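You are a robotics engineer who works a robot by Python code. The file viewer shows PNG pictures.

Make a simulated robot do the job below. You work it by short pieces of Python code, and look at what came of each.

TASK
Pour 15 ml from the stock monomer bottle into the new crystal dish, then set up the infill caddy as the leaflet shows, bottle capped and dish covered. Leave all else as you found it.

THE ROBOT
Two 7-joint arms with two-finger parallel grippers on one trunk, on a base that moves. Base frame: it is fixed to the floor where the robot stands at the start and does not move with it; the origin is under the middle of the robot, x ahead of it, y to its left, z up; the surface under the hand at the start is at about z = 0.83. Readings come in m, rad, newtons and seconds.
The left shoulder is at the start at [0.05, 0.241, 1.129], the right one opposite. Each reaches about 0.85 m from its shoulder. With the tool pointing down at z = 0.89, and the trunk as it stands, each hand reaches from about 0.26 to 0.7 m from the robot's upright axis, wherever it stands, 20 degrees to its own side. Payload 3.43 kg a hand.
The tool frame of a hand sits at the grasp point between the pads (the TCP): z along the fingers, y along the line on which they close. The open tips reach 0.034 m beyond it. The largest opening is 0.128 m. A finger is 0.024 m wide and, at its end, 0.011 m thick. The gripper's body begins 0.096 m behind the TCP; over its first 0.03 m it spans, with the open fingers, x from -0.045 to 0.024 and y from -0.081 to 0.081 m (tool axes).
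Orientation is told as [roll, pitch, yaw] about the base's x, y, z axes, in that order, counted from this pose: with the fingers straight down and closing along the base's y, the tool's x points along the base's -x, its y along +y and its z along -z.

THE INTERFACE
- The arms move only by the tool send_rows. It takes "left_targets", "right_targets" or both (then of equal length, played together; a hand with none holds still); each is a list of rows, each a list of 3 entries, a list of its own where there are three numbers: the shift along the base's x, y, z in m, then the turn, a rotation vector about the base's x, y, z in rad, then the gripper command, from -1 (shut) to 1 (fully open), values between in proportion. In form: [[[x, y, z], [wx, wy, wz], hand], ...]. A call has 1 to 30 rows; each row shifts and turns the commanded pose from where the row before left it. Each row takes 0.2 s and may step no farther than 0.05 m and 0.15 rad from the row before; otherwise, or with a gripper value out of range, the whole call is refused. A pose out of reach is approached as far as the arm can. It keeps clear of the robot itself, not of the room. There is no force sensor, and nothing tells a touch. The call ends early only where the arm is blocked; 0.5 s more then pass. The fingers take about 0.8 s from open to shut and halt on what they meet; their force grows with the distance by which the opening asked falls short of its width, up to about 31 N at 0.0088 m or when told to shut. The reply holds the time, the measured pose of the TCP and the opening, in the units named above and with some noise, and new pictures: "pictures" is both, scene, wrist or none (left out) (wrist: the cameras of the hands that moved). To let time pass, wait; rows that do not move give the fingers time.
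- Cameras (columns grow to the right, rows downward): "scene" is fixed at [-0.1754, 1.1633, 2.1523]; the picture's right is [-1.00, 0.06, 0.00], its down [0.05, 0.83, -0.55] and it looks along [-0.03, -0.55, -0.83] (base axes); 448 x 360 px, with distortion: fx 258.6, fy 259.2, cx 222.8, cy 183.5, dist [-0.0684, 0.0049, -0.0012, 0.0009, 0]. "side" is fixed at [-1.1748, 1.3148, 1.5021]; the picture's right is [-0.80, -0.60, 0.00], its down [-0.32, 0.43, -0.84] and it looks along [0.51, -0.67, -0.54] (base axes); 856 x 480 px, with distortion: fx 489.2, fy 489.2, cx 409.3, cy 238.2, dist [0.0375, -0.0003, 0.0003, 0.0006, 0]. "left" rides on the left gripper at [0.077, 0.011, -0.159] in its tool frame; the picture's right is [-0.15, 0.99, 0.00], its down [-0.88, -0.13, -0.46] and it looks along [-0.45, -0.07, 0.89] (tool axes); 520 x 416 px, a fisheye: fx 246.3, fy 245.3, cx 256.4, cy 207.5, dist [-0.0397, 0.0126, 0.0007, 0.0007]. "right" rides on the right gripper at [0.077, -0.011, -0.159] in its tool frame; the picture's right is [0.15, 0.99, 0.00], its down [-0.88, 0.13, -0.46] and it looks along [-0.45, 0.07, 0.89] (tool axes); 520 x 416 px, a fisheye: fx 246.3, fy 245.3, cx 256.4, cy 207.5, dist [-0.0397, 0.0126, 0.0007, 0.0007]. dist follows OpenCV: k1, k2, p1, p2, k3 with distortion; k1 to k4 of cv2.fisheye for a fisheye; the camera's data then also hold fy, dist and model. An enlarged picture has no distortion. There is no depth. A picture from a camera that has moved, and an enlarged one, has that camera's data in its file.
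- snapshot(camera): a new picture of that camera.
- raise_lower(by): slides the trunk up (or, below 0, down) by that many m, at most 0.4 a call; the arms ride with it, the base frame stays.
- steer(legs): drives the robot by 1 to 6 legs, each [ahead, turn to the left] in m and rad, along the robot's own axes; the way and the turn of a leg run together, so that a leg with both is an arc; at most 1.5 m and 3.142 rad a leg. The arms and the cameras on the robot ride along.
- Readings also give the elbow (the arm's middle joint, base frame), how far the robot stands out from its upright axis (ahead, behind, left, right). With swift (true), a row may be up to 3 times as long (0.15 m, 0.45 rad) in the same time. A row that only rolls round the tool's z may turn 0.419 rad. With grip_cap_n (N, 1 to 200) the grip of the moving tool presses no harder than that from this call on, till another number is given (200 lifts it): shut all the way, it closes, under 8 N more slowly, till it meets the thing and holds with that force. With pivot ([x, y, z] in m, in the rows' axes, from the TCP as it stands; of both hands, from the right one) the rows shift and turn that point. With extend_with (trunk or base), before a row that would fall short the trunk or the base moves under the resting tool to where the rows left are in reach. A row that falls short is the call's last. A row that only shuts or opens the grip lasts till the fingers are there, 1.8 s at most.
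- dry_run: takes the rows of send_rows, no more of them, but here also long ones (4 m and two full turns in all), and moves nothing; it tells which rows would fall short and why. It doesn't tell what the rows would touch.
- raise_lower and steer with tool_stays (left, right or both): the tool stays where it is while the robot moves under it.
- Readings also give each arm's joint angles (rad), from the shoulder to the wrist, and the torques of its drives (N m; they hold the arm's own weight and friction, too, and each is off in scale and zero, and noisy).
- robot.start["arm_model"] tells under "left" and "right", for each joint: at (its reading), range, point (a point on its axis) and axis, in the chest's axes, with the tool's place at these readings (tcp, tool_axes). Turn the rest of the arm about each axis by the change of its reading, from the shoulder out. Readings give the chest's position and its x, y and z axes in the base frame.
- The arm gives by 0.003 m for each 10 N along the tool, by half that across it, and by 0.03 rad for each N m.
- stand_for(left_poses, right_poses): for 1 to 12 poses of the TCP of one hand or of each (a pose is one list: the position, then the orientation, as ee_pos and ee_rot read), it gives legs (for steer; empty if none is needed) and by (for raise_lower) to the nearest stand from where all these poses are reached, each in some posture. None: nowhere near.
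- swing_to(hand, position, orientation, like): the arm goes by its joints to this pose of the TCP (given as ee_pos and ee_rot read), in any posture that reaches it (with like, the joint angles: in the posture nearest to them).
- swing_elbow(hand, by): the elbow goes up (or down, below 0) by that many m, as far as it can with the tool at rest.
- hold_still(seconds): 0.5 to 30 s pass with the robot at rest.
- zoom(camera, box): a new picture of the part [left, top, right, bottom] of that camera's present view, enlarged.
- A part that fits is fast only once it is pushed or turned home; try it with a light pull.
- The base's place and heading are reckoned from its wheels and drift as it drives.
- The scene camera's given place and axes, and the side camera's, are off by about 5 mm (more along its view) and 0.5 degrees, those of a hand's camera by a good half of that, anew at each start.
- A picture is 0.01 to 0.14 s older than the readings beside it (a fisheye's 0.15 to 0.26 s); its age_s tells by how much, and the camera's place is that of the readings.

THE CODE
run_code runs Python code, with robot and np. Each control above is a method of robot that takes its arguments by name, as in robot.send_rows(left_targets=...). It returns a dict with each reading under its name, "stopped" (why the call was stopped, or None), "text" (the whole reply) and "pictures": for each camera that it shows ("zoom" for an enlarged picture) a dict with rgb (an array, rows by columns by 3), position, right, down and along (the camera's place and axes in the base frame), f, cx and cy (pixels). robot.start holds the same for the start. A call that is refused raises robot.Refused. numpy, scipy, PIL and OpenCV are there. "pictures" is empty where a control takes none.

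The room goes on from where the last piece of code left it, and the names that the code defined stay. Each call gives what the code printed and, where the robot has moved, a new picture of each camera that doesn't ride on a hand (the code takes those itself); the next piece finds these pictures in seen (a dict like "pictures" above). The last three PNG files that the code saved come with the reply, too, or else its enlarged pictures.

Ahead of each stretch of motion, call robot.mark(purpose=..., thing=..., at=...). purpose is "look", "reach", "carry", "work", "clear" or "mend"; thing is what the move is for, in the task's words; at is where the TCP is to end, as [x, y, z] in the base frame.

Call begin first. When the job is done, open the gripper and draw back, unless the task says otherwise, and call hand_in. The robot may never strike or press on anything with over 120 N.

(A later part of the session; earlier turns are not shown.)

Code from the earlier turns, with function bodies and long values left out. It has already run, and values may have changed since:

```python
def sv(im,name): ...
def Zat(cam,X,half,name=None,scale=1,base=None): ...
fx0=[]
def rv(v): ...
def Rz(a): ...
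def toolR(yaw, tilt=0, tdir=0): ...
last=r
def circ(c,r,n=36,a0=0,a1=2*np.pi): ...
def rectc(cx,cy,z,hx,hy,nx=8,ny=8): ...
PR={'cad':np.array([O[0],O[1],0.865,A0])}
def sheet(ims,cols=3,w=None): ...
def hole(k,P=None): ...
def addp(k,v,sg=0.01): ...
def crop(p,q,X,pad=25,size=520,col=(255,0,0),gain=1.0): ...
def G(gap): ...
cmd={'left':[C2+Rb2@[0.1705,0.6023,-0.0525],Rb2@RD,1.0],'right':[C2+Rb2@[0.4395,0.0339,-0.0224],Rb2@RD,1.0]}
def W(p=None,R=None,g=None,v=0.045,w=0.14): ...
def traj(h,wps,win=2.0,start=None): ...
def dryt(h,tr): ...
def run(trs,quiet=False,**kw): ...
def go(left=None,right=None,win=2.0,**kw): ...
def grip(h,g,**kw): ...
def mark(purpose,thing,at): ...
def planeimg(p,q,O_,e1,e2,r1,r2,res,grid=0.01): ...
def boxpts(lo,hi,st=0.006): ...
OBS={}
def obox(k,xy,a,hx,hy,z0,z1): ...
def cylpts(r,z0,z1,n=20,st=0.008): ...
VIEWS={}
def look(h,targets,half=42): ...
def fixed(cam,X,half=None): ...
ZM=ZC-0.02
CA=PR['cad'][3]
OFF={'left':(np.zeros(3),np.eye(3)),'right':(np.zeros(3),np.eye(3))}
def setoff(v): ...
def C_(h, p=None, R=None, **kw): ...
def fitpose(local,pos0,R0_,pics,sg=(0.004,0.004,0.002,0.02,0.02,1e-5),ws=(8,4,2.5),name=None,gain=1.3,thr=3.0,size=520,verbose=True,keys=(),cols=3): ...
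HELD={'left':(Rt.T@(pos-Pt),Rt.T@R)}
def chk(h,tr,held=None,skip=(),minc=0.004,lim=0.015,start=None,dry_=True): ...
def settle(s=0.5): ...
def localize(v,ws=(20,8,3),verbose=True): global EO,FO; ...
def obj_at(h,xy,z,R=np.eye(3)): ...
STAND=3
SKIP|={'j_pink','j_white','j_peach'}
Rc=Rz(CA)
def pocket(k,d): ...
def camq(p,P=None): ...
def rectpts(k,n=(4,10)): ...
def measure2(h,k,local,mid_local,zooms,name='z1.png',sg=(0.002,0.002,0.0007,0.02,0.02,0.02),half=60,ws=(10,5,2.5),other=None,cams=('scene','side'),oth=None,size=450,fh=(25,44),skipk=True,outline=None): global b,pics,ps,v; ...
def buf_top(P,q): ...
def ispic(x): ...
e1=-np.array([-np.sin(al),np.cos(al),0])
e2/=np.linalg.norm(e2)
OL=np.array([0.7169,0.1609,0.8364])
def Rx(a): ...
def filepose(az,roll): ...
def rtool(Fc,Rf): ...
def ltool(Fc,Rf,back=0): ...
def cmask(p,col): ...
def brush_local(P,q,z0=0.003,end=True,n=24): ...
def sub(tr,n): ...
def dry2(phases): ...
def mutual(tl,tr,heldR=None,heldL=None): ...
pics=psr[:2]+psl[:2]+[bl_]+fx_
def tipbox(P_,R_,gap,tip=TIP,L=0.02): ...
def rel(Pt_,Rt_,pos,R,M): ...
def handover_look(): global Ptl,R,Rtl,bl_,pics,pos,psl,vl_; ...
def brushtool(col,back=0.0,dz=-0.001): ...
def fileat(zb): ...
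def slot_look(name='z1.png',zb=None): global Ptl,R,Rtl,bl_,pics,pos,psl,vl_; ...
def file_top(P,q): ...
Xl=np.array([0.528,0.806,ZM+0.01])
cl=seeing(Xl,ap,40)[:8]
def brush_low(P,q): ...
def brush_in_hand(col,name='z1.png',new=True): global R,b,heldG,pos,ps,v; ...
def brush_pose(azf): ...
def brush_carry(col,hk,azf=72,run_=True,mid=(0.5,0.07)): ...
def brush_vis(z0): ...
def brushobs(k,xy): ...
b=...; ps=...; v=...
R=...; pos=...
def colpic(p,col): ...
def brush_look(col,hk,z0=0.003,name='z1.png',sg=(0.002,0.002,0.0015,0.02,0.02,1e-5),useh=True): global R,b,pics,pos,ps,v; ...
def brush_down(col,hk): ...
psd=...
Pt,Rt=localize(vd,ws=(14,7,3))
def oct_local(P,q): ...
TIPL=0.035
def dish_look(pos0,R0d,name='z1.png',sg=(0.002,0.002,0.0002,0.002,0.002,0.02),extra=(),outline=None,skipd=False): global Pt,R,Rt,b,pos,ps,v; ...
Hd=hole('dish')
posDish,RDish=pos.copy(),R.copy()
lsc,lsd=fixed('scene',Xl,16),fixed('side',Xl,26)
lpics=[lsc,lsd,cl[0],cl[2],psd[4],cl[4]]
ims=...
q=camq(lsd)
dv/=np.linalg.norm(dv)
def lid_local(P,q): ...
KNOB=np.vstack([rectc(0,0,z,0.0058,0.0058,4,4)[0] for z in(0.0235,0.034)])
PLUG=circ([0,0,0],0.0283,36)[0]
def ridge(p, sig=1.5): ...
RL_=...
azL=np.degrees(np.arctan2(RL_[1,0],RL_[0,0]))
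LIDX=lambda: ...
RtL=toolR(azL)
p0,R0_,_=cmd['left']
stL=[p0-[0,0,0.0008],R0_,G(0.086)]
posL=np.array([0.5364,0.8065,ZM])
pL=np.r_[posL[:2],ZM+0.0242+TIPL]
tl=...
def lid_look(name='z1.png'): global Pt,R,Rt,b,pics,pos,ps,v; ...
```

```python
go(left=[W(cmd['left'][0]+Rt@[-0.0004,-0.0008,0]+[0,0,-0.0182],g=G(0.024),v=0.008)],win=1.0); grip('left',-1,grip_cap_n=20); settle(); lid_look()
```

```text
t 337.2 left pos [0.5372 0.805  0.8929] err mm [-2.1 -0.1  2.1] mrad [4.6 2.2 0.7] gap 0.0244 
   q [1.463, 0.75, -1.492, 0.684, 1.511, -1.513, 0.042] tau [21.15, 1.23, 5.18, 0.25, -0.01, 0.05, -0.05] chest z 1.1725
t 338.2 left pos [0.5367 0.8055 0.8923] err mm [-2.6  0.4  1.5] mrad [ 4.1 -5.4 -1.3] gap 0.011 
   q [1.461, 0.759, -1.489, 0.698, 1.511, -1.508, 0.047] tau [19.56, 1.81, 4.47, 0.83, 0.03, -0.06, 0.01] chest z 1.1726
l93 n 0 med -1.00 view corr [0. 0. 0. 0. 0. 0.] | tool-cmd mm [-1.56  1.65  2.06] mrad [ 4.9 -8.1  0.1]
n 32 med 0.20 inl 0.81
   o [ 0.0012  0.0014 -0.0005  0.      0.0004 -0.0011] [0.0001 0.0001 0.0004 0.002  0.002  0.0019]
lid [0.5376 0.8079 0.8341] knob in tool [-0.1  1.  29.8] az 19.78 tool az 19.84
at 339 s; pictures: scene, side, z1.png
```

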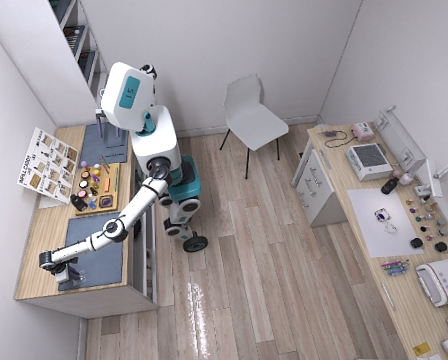

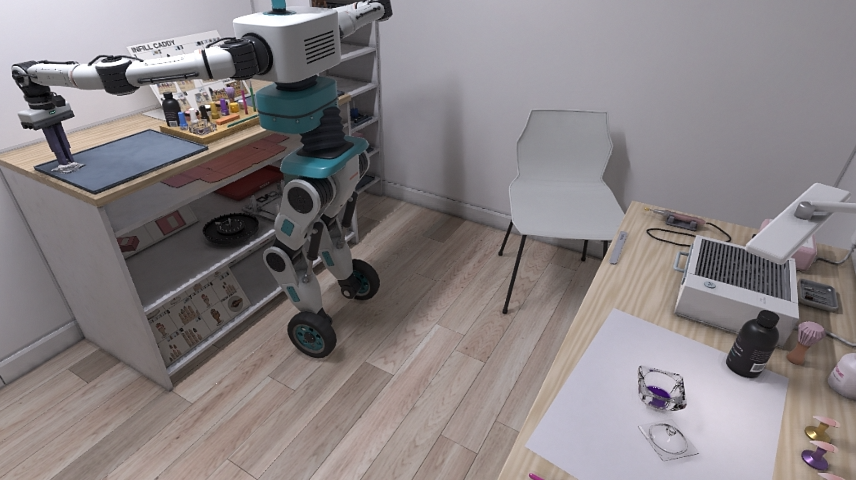

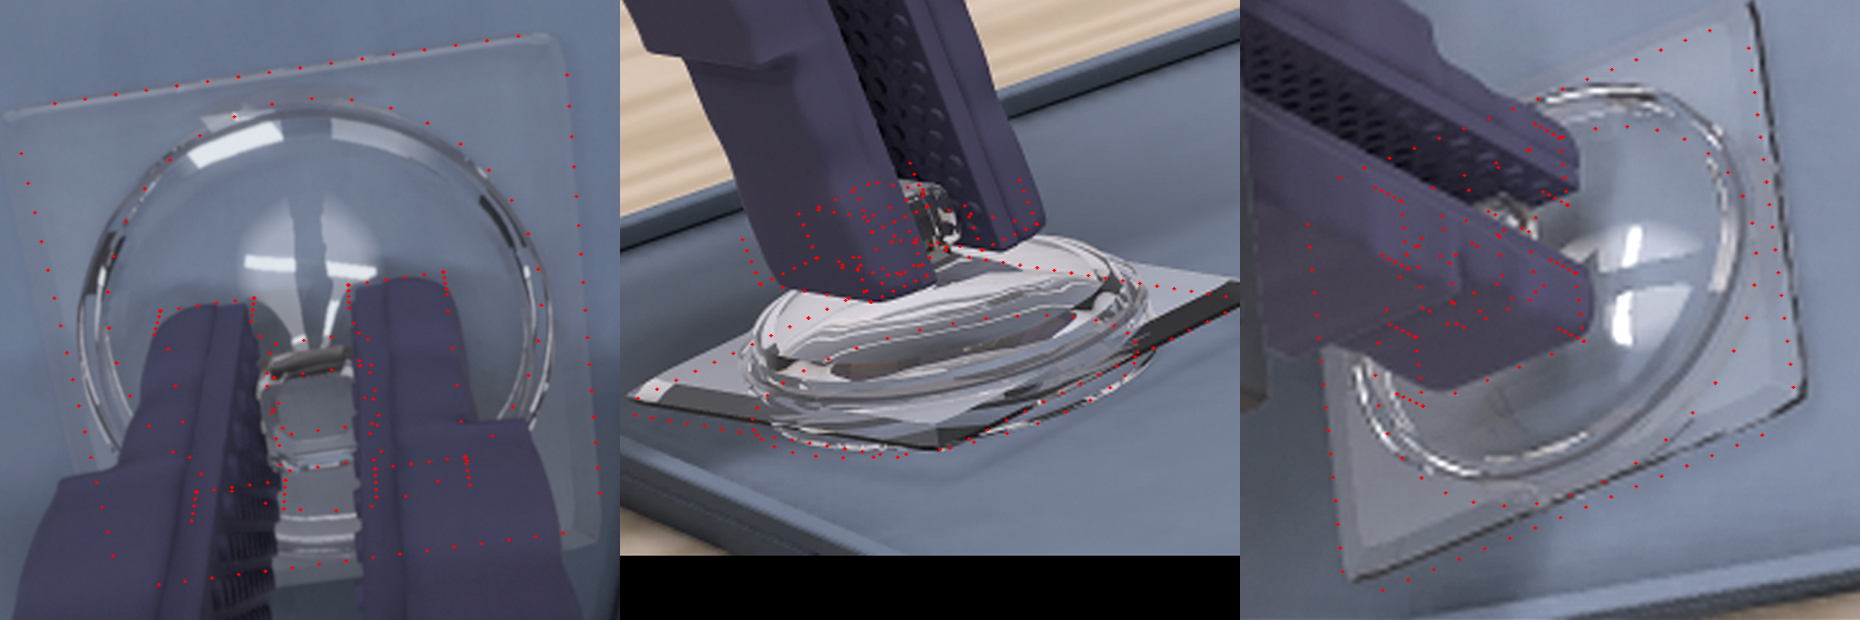

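```python
VIEWS[v]['tool']=(Pt,Rt); hp=Rt.T@(pos-Pt); hR=Rt.T@R; kn=hp+hR@[0,0,0.029]; hp=hp-[0,kn[1],0]; HELD['left']=(hp,hR); print(np.round(hp*1000,1))
dp_=[fixed('scene',posDish+[0,0,0.03],16),fixed('side',posDish+[0,0,0.03],30)]
posDish2,RDish2=fitpose(oct_local,np.r_[posDish[:2],ZM],Rc,dp_,sg=(0.001,0.001,0.0003,0.002,0.002,0.01),ws=(5,3,2),name='z2.png',size=620)
print(posDish2-posDish,np.degrees(np.arctan2(RDish2[1,0],RDish2[0,0])))
ZT=ZM+0.042; XD=(posDish2[:2]+posDish[:2])/2
LIDP=np.vstack([cylpts(0.0285,0,0.005),boxpts(np.array([-0.033,-0.033,0.0056]),np.array([0.033,0.033,0.009]))]); heldL=LIDP@hR.T+hp; OBS.pop('lid')
OFF['left']=(np.array([-0.0025,0.0005,0.001]),rv(np.array([-0.002,-0.003,-0.003]))); p0=cmd['left'][0]
tL=traj('left',[W(p0+[-0.003,-0.003,0.04],v=0.02),C_('left',*obj_at('left',(0.47,0.52),ZT+0.022,Rz(np.radians(8))),v=0.035),C_('left',*obj_at('left',XD,ZT+0.02,Rc),v=0.03),C_('left',*obj_at('left',XD,ZT+0.003,Rc),v=0.009)],win=2.5)
chk('left',tL,heldL,skip=('held:matL','held:bench'),minc=0.002,lim=0.03)
assert np.linalg.norm(posDish2[:2]-posDish[:2])<0.002
mark('carry','dish lid',obj_at('left',XD,ZT-0.0056,Rc)[0]); run({'left':tL}); settle()
def lid_hover(name='z1.png'):
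    global v,ps,b,pos,R,Pt,Rt,pics
    sk=set(SKIP); SKIP.discard('slot'); SKIP.discard('buffer'); c=np.r_[XD,ZT]
    v,ps,b=look('left',[(c+[0,0,0.005],66),Hd+Rc@[-0.05,0.05,0],Hd+Rc@[-0.05,-0.06,0],Hd+Rc@[0.02,0.05,0],Hd+Rc@[-0.05,-0.13,0],Hd+Rc@[0.0,-0.09,0]]); Pt,Rt=localize(v,ws=(14,7,3)); SKIP.clear(); SKIP.update(sk)
    pos,R=Pt+Rt@HELD['left'][0],Rt@HELD['left'][1]
    pics=[ps[0],fixed('side',c+[0,0,0.005],30),fixed('scene',c+[0,0,0.005],16)]
    DX=oct_local(PR,None)[0]@Rc.T+np.r_[XD,ZM]; LX=np.vstack([lid_local(PR,None)[0],PLUG])@R.T+pos
    ims=[crop(p,camq(p),np.vstack([DX,LX]),14,620,gain=1.1) for p in pics]+[crop(p,camq(p),np.vstack([DX,LX]),14,620,gain=1.1,col=None) for p in pics]
    sv(sheet(ims,3),name); print('lid off dish (caddy axes)',np.round(Rc.T@(pos-c)*1000,2),'axis',np.round(R[:,2],4),'az',np.round(np.degrees(np.arctan2(R[1,0],R[0,0])),2))
lid_hover()
```

```text
[ 0.1 -0.1 58.8]
n 154 med 0.71 inl 0.72
   o [ 0.0004 -0.0001 -0.0002  0.0006  0.0016  0.0008] [0.0001 0.0001 0.0001 0.0011 0.001  0.0031]
[ 0.0004 -0.0001 -0.0005] 5.362177426639403
rows 19 clear {'hand:matL': (24.9, 0), 'held:blue': (20.1, 13), 'held:dish': (2.9, 18), 'held:whiteg': (28.3, 18), 'held:caddy': (24.9, 18), 'hand:dish': (27.1, 18)} | every row is in reach
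t 342.9 left pos [0.4589 0.3835 0.9403] err mm [-3.   1.7  2.9] mrad [-4.1  1.  -3. ] gap 0.011 
   q [1.525, 0.511, -1.504, 1.878, 1.543, -1.625, 1.225] tau [17.73, 1.28, 7.97, 0.65, -0.08, 0.12, -0.02] chest z 1.1709
l94 n 55 med 0.15 view corr [-2.2  0.   1.   0.6 -2.  -0.4] | tool-cmd mm [-2.58  0.17  1.14] mrad [-3.8 -0.4  0.2]
lid off dish (caddy axes) [-0.28 -0.41  3.14] axis [0.0026 0.0018 1.    ] az 5.5
at 343 s; pictures: scene, side, z2.png, z1.png
```

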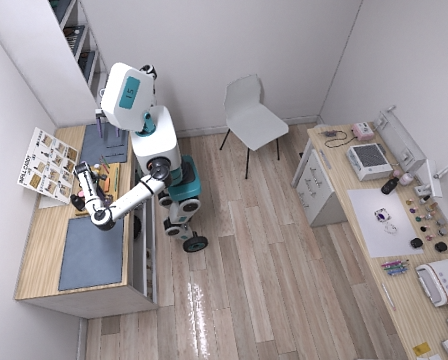

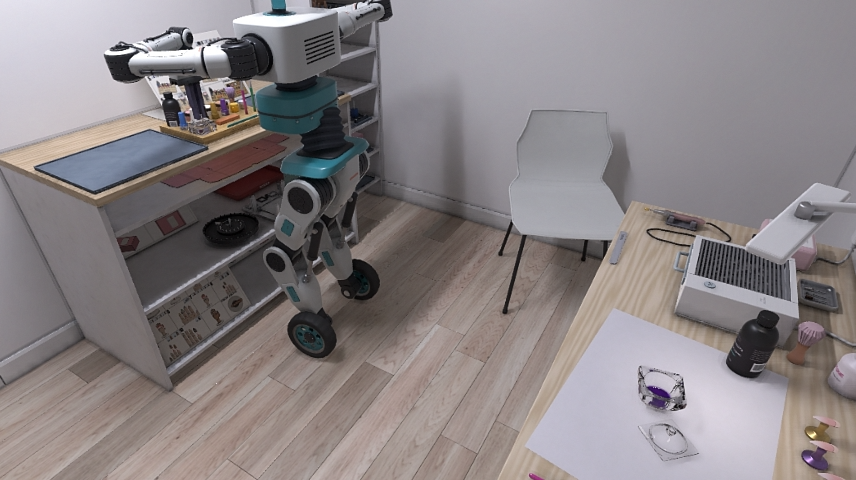

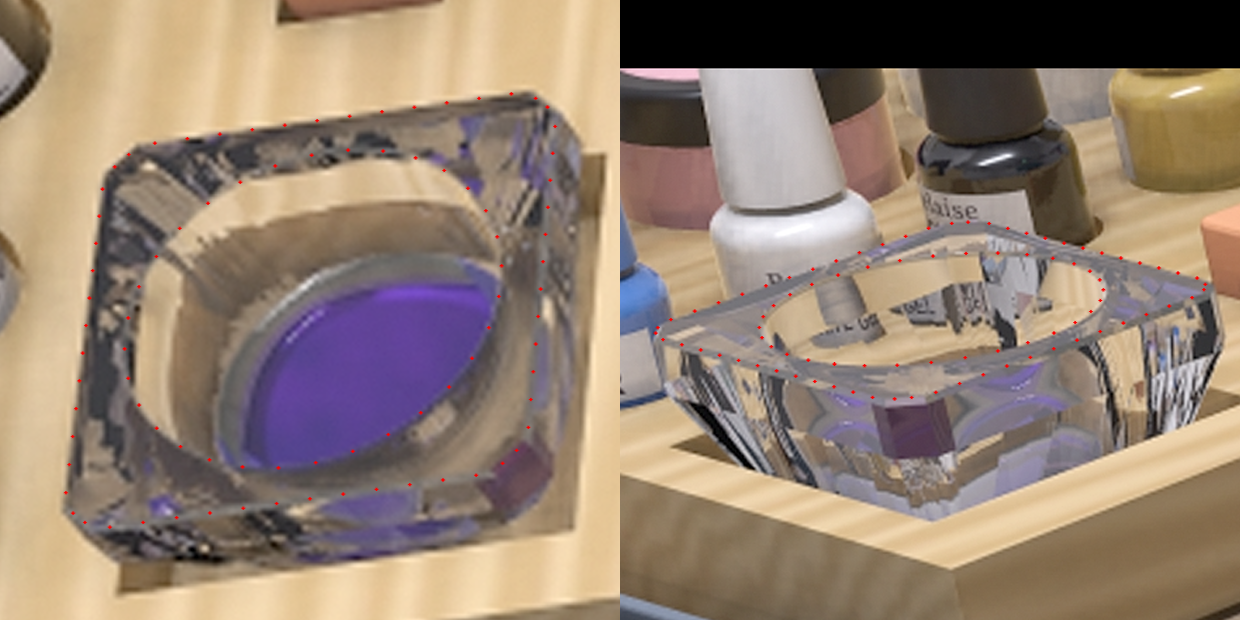

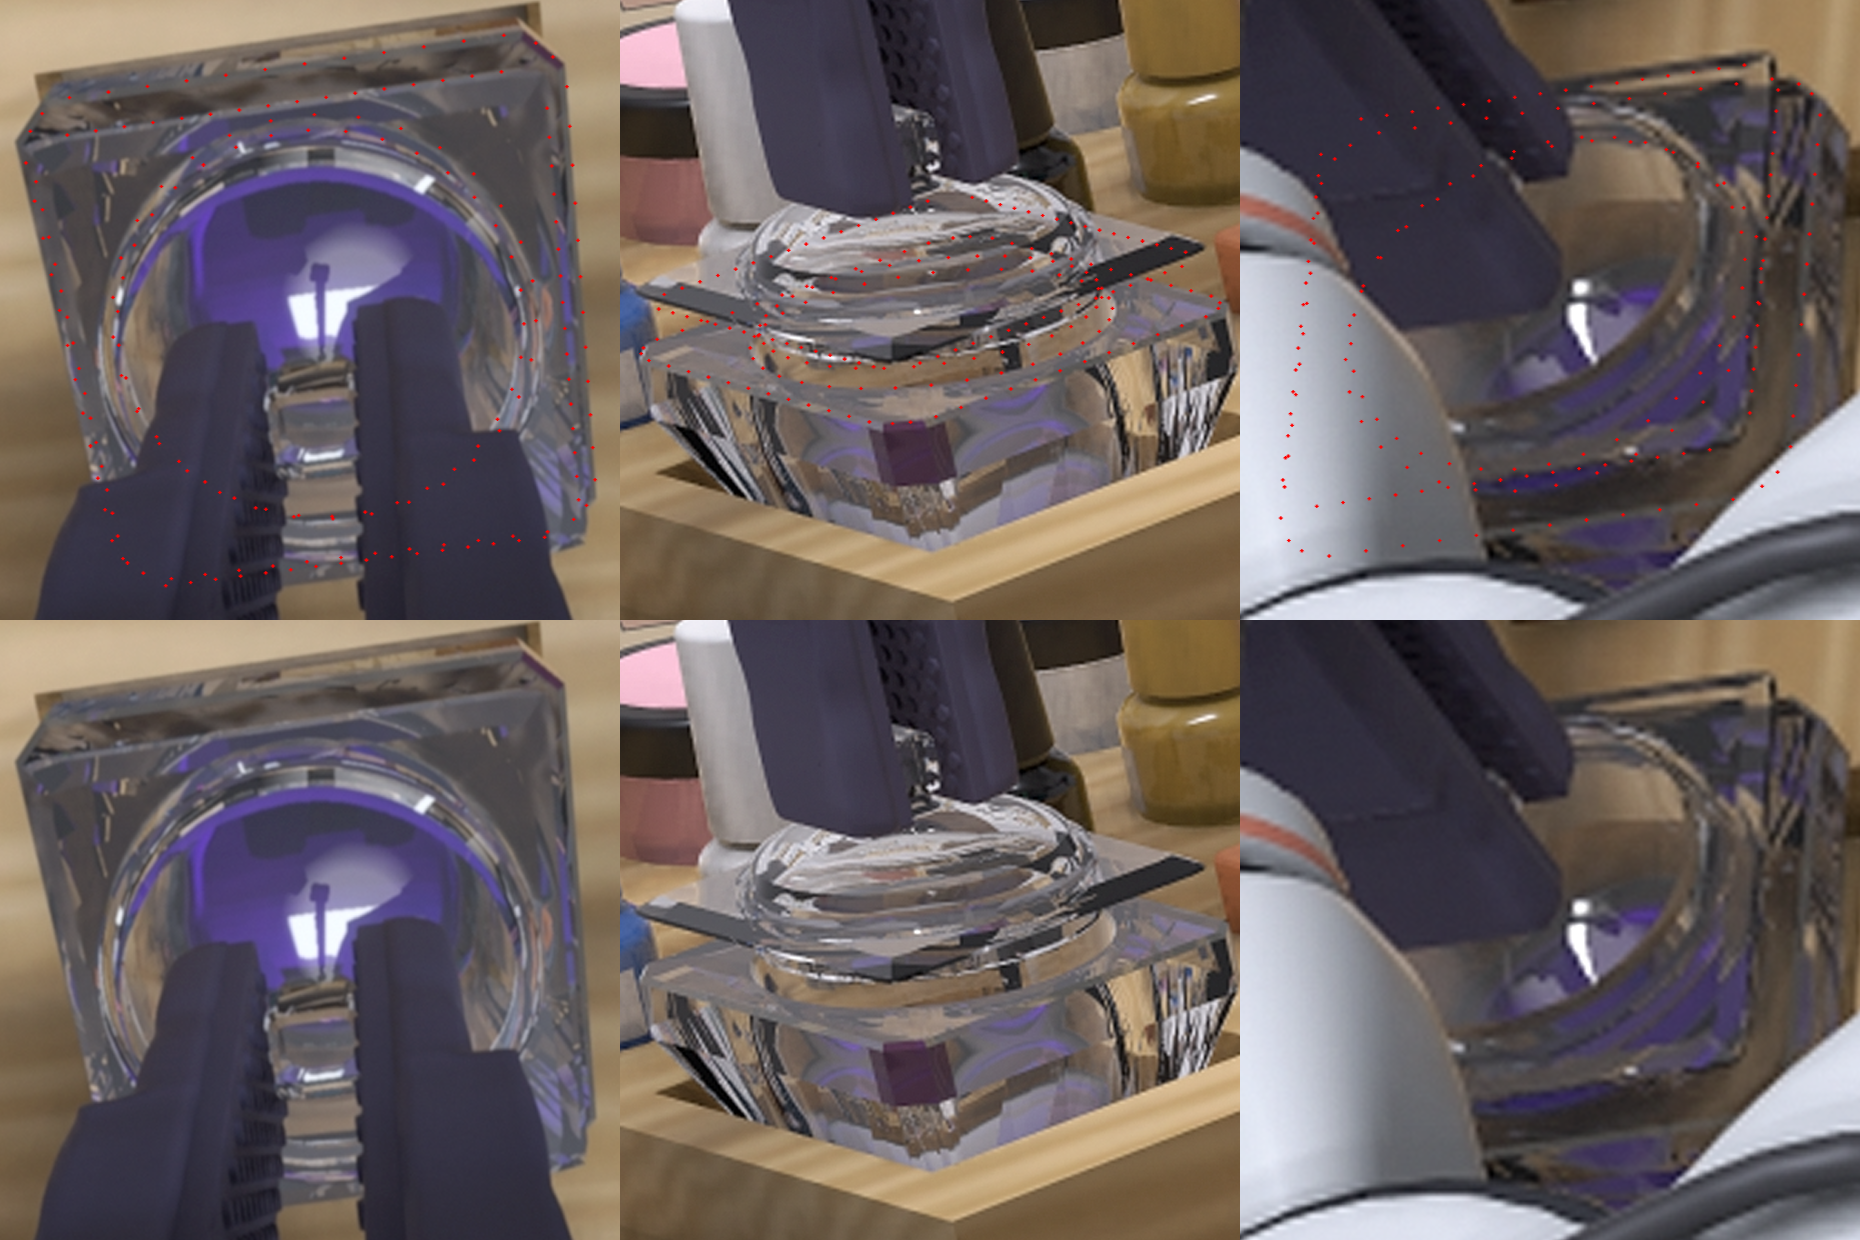

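```python
go(left=[W(cmd['left'][0]+[0.0002,0.0001,-0.0096],v=0.003)],win=1.0); settle(); lid_hover()
```

```text
t 344.2 left pos [0.4597 0.3832 0.9341] err mm [-2.4  1.3  6.3] mrad [-3.9 -1.  -3. ] gap 0.011 
   q [1.515, 0.511, -1.511, 1.878, 1.527, -1.616, 1.223] tau [14.34, -0.54, 5.8, 0.02, -0.12, 0.31, -0.06] chest z 1.1711
l95 n 51 med 0.15 view corr [-2.  -0.3 -0.   0.7 -0.6 -1. ] | tool-cmd mm [-2.52  0.32  4.78] mrad [-5.9 -2.1  0.4]
lid off dish (caddy axes) [ 0.1  -0.32 -2.82] axis [0.0009 0.0039 1.    ] az 5.52
at 345 s; pictures: scene, side, z1.png
```

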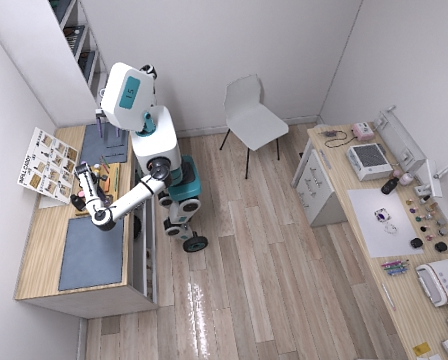

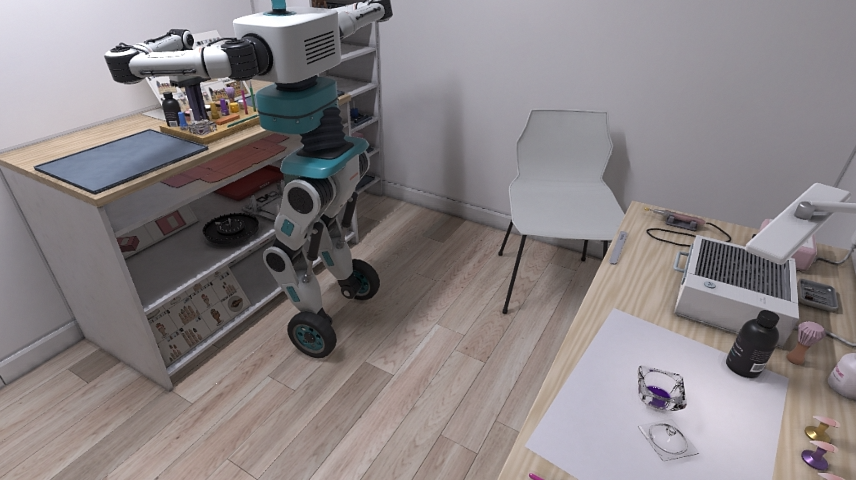

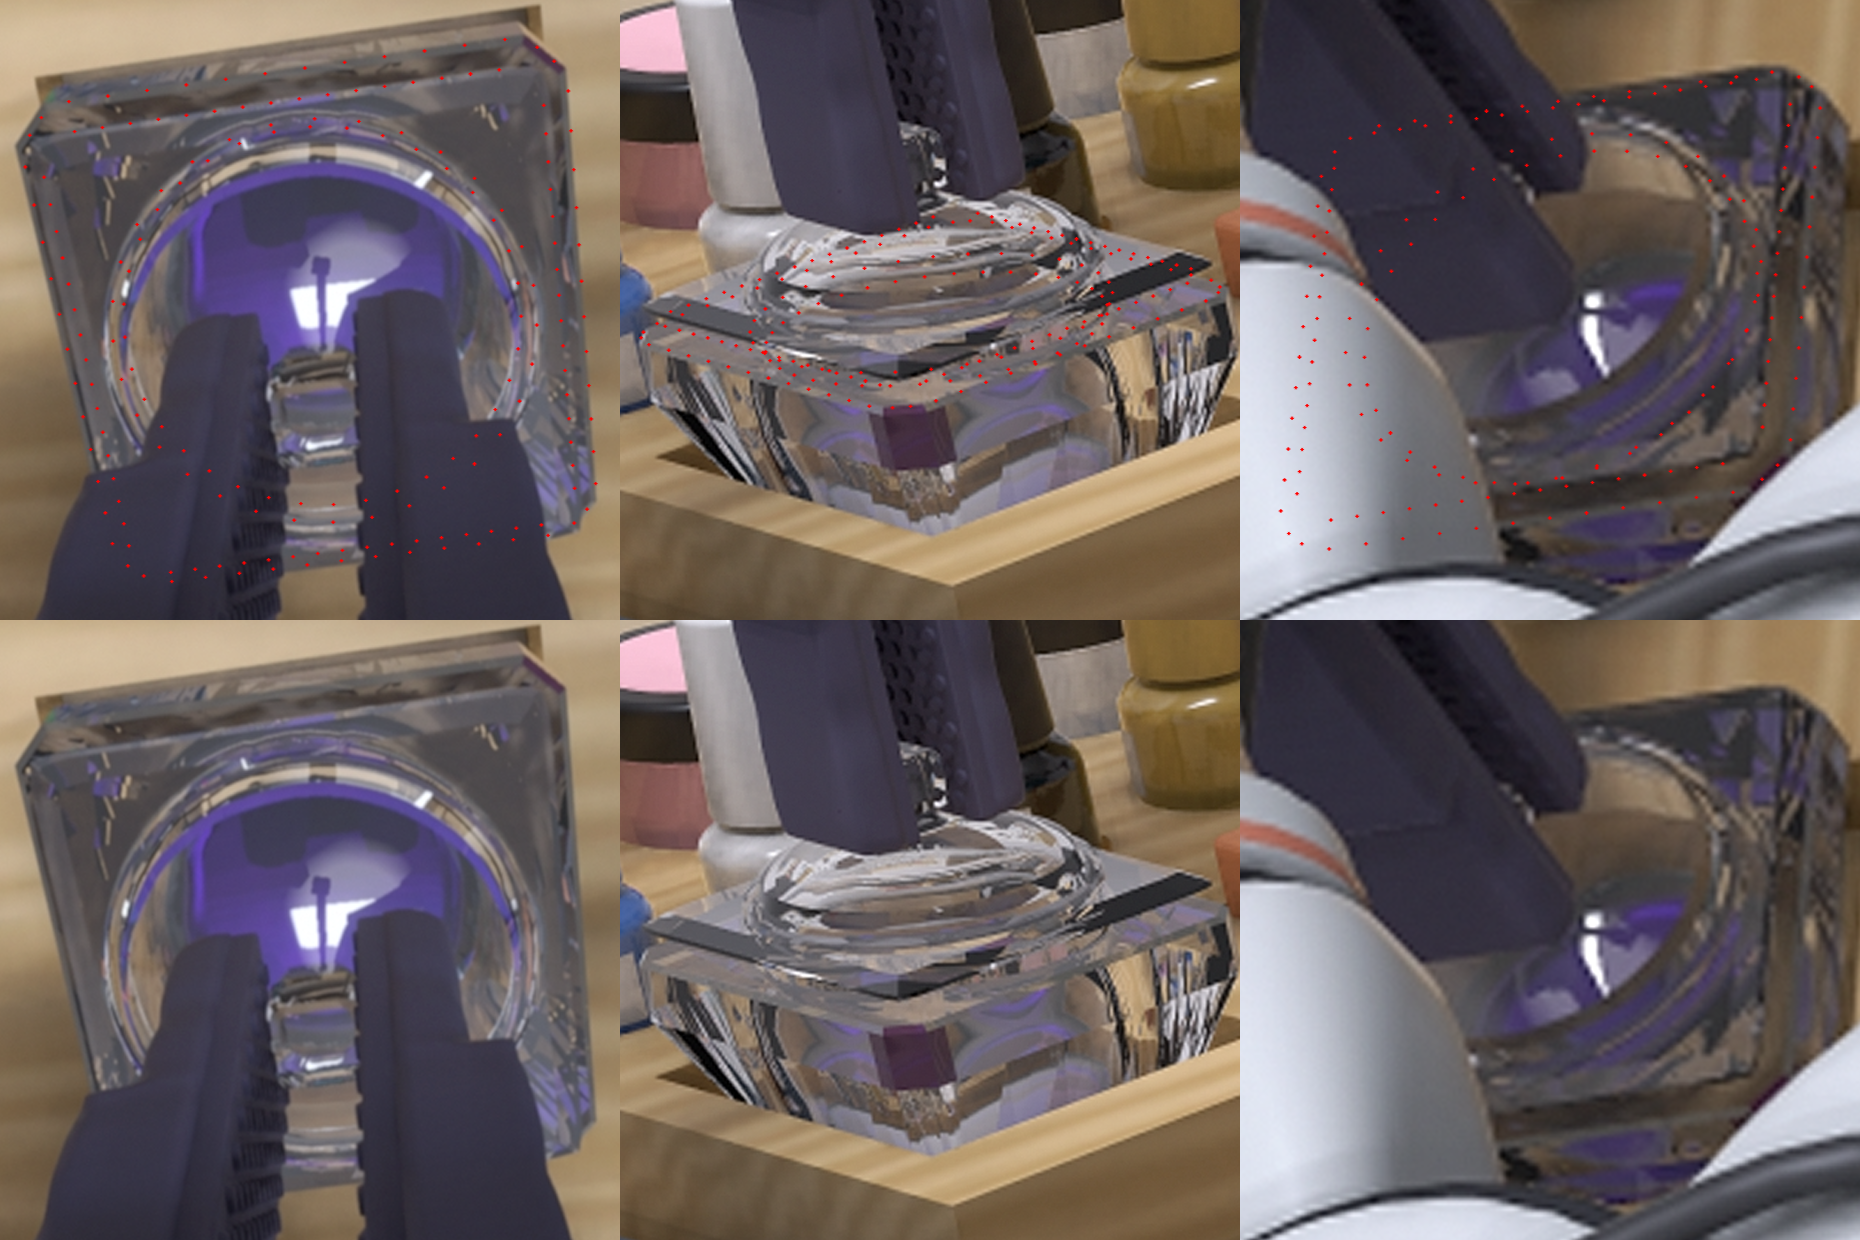

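```python
c=np.r_[XD,ZT]
vr2,psr2,br2=look('right',[(c+[0,0,0.003],30),hole('b2')+Rc@[0,-0.03,0],hole('b2')+Rc@[-0.06,-0.02,0],hole('b2')+Rc@[0.06,-0.02,0],Hd+Rc@[-0.05,-0.03,0]]); localize(vr2,ws=(14,7,3))
sd_=fixed('side',c,28)
def elev(p,O_,r1=(-0.055,0.055),r2=(-0.04,0.03),res=0.00007):
    q=camq(p); dv=np.r_[O_[:2]-q['position'][:2],0]; dv/=np.linalg.norm(dv); print('az',np.degrees(np.arctan2(dv[1],dv[0])),'el',np.degrees(np.arctan2(q['position'][2]-O_[2],np.linalg.norm(O_[:2]-q['position'][:2]))))
    return planeimg(p,q,O_,np.array([dv[1],-dv[0],0]),np.array([0,0,-1.]),r1,r2,res,grid=0.005)
sv(elev(sd_,c),'z1.png'); sv(elev(psr2[0],c),'z2.png'); sv(br2['rgb'],'z3.png')
```

```text
r96 n 44 med 0.34 view corr [-2.1 -0.8 -0.7  0.7 -0.3 -1.2] | tool-cmd mm [ 2.35  3.23 -3.98] mrad [-5.6  1.5 -0.8]
az -29.640000572223567 el 18.337566613685258
az 91.97605030131709 el 15.522940445844194
at 345 s; pictures: z1.png, z2.png, z3.png
```

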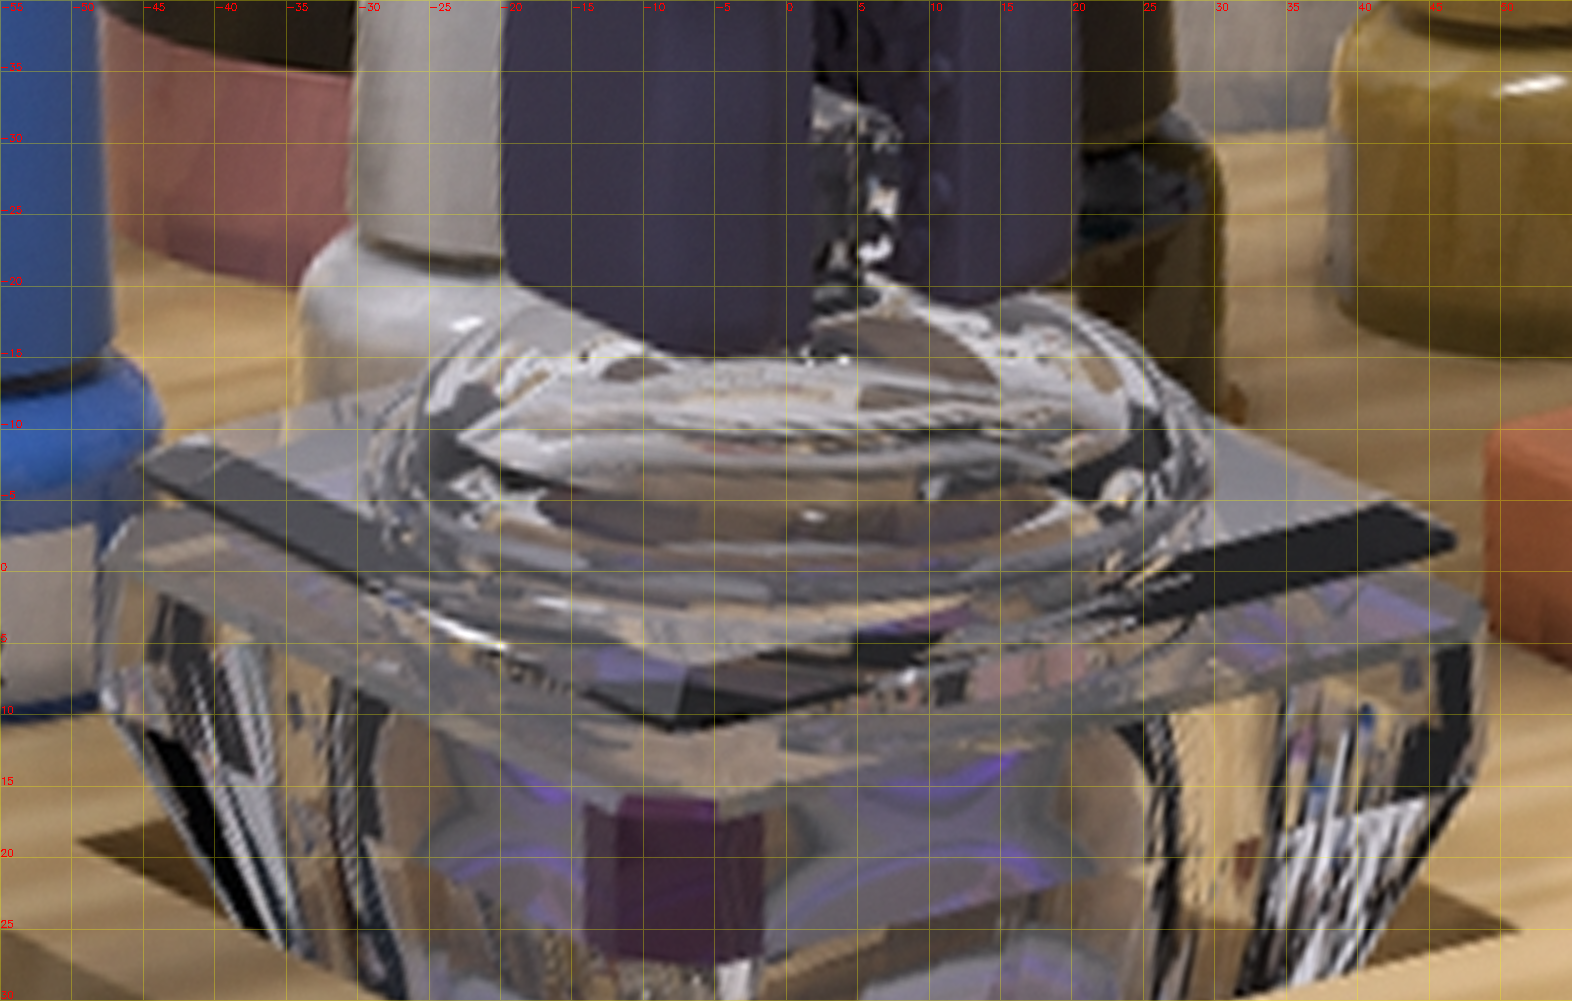

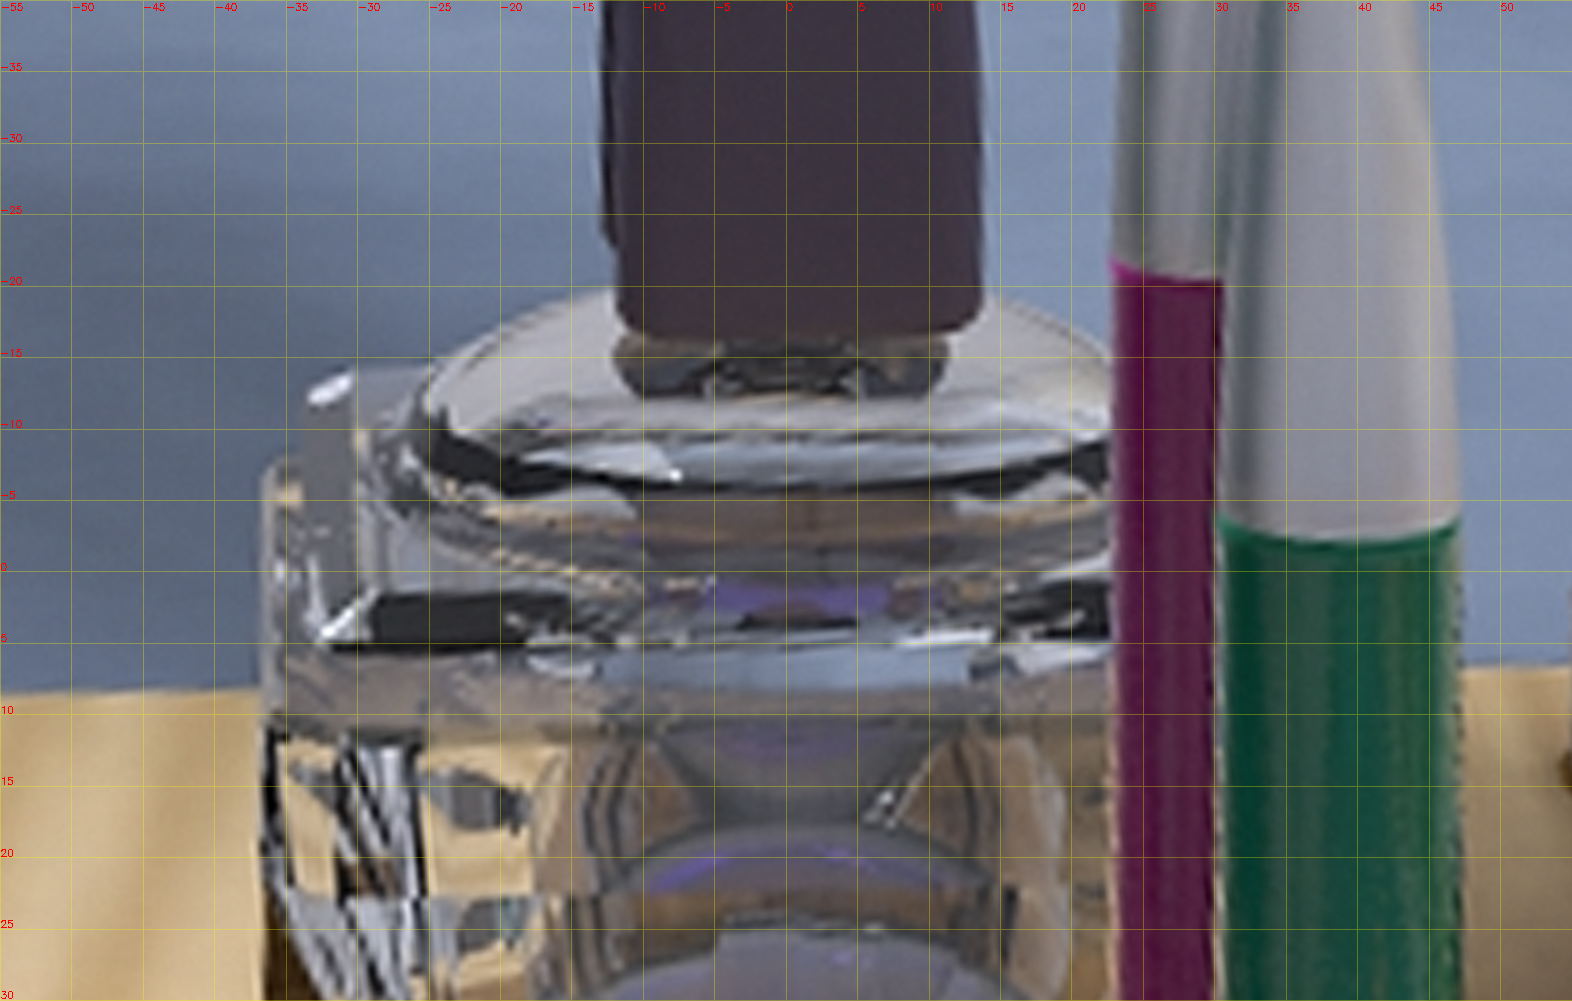

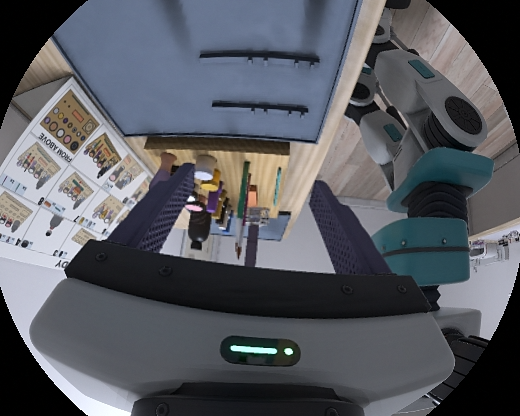

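```python
p0,R0_,_=cmd['left']
go(left=[W(p0+[0,0,0.0028],v=0.003)],win=0.6)
mark('clear','dish lid',p0+[0,0,0.06]); grip('left',G(0.026)); settle()
z_=Zat('right',c+[0,0,0.003],30,base=br2); z_['view']=vr2; z_['stand']=STAND; sd_=fixed('side',c,28)
sv(elev(sd_,c),'z1.png'); sv(elev(z_,c),'z2.png')
```

```text
t 345.3 left pos [0.4598 0.3832 0.9341] err mm [-2.3  1.3  3.5] mrad [-3.9 -1.  -3. ] gap 0.011 
   q [1.515, 0.511, -1.511, 1.878, 1.529, -1.616, 1.223] tau [18.53, 1.05, 8.28, 0.8, 0.09, 0.03, 0.01] chest z 1.1708
t 346.1 left pos [0.4597 0.3832 0.9341] err mm [-2.4  1.3  3.5] mrad [-3.9 -1.  -3. ] gap 0.0262 
   q [1.515, 0.511, -1.511, 1.878, 1.529, -1.616, 1.223] tau [17.97, 0.38, 8.03, 0.43, 0.01, 0.04, -0.01] chest z 1.1709
az -29.640000572223567 el 18.337566613685258
az 92.01428370718027 el 15.534007908843648
at 347 s; pictures: scene, side, z1.png, z2.png
```

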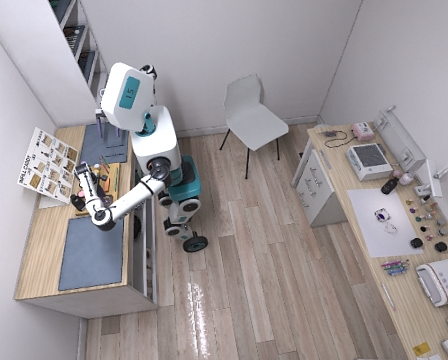

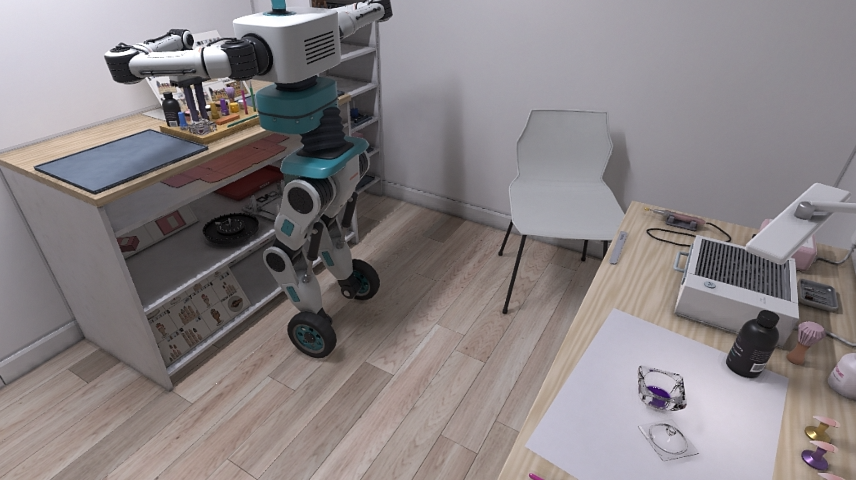

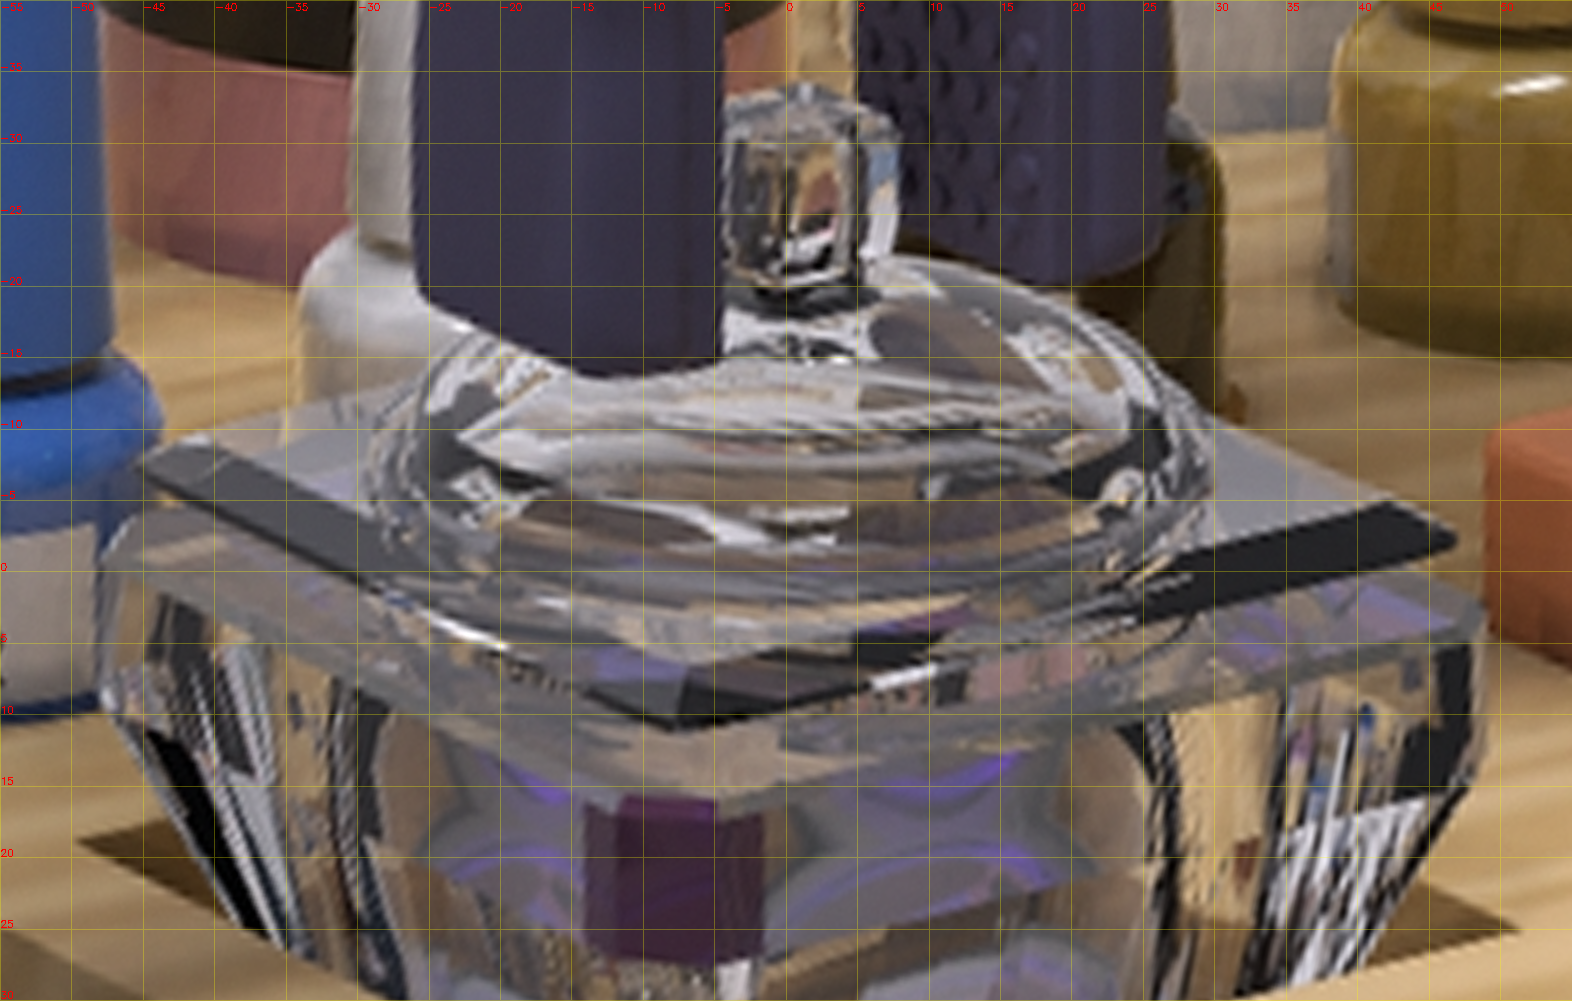

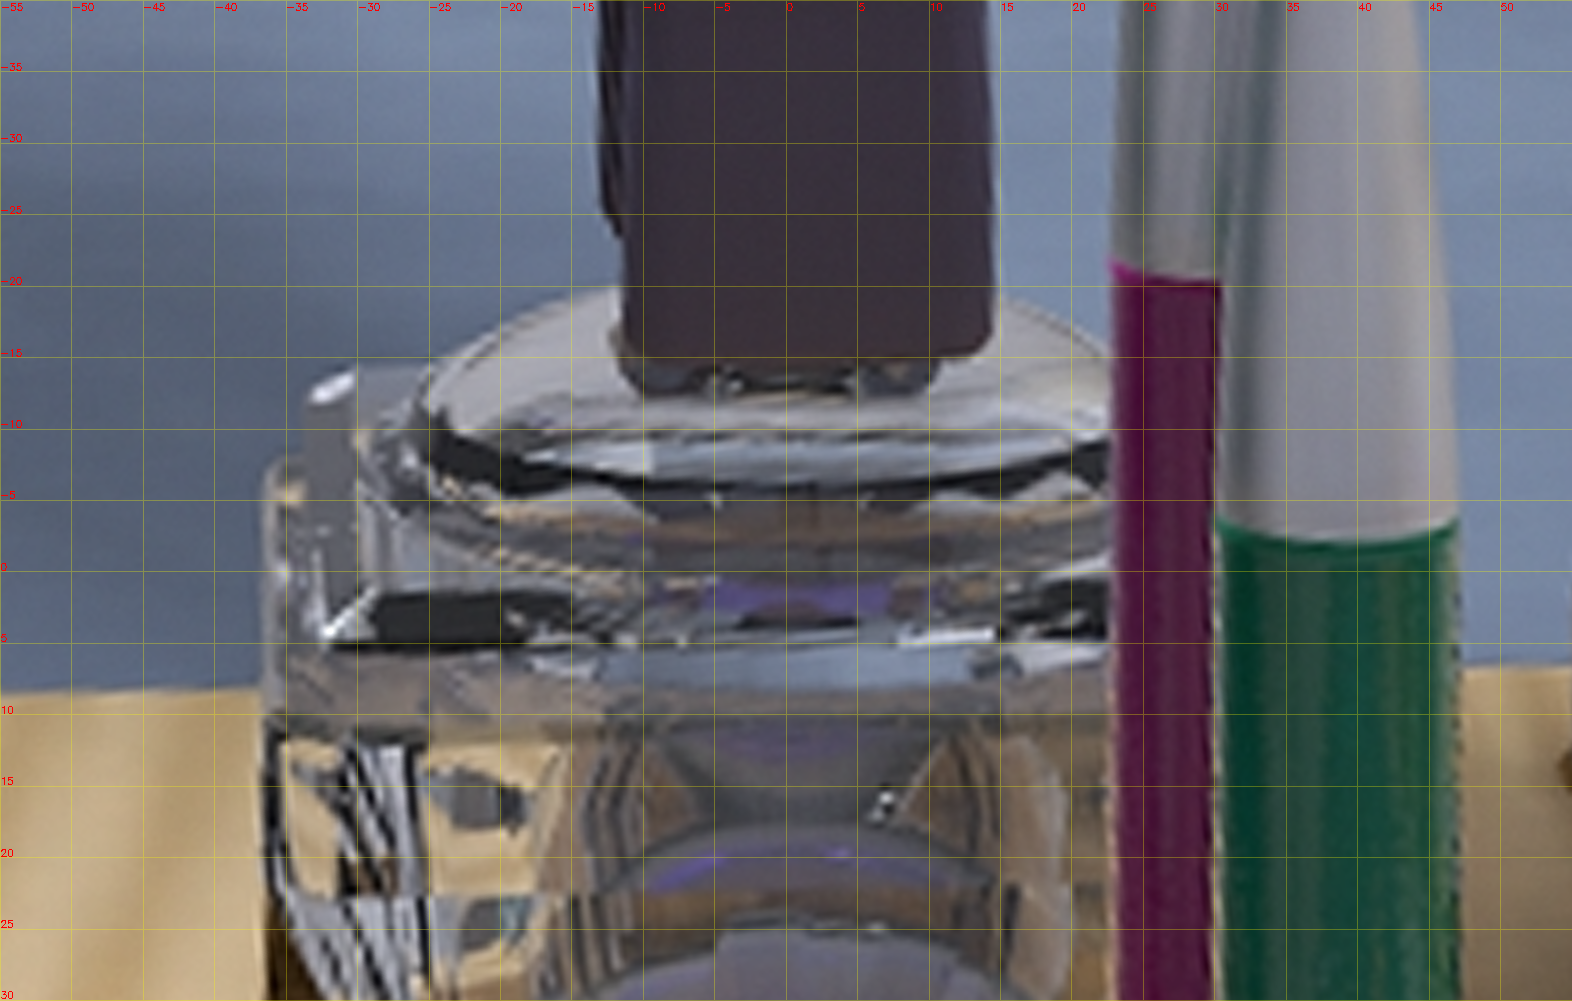

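```python
X11=OL+0.05*e1-0.05*e2
za=Zat('right',X11,24,base=br2); za['view']=vr2; za['stand']=STAND
zb=Zat('right',OL+0.025*e1-0.04*e2,14,base=br2); zb['view']=vr2; zb['stand']=STAND
zs1=fixed('side',X11,30); zs2=fixed('scene',X11,12)
sv(sheet([planeimg(p,camq(p),X11,e1,e2,(-0.055,0.055),(-0.045,0.045),0.00012,grid=0) for p in [za,zb,zs2,fx0[7]]],2),'z1.png')
```

```text
at 347 s; pictures: z1.png
```

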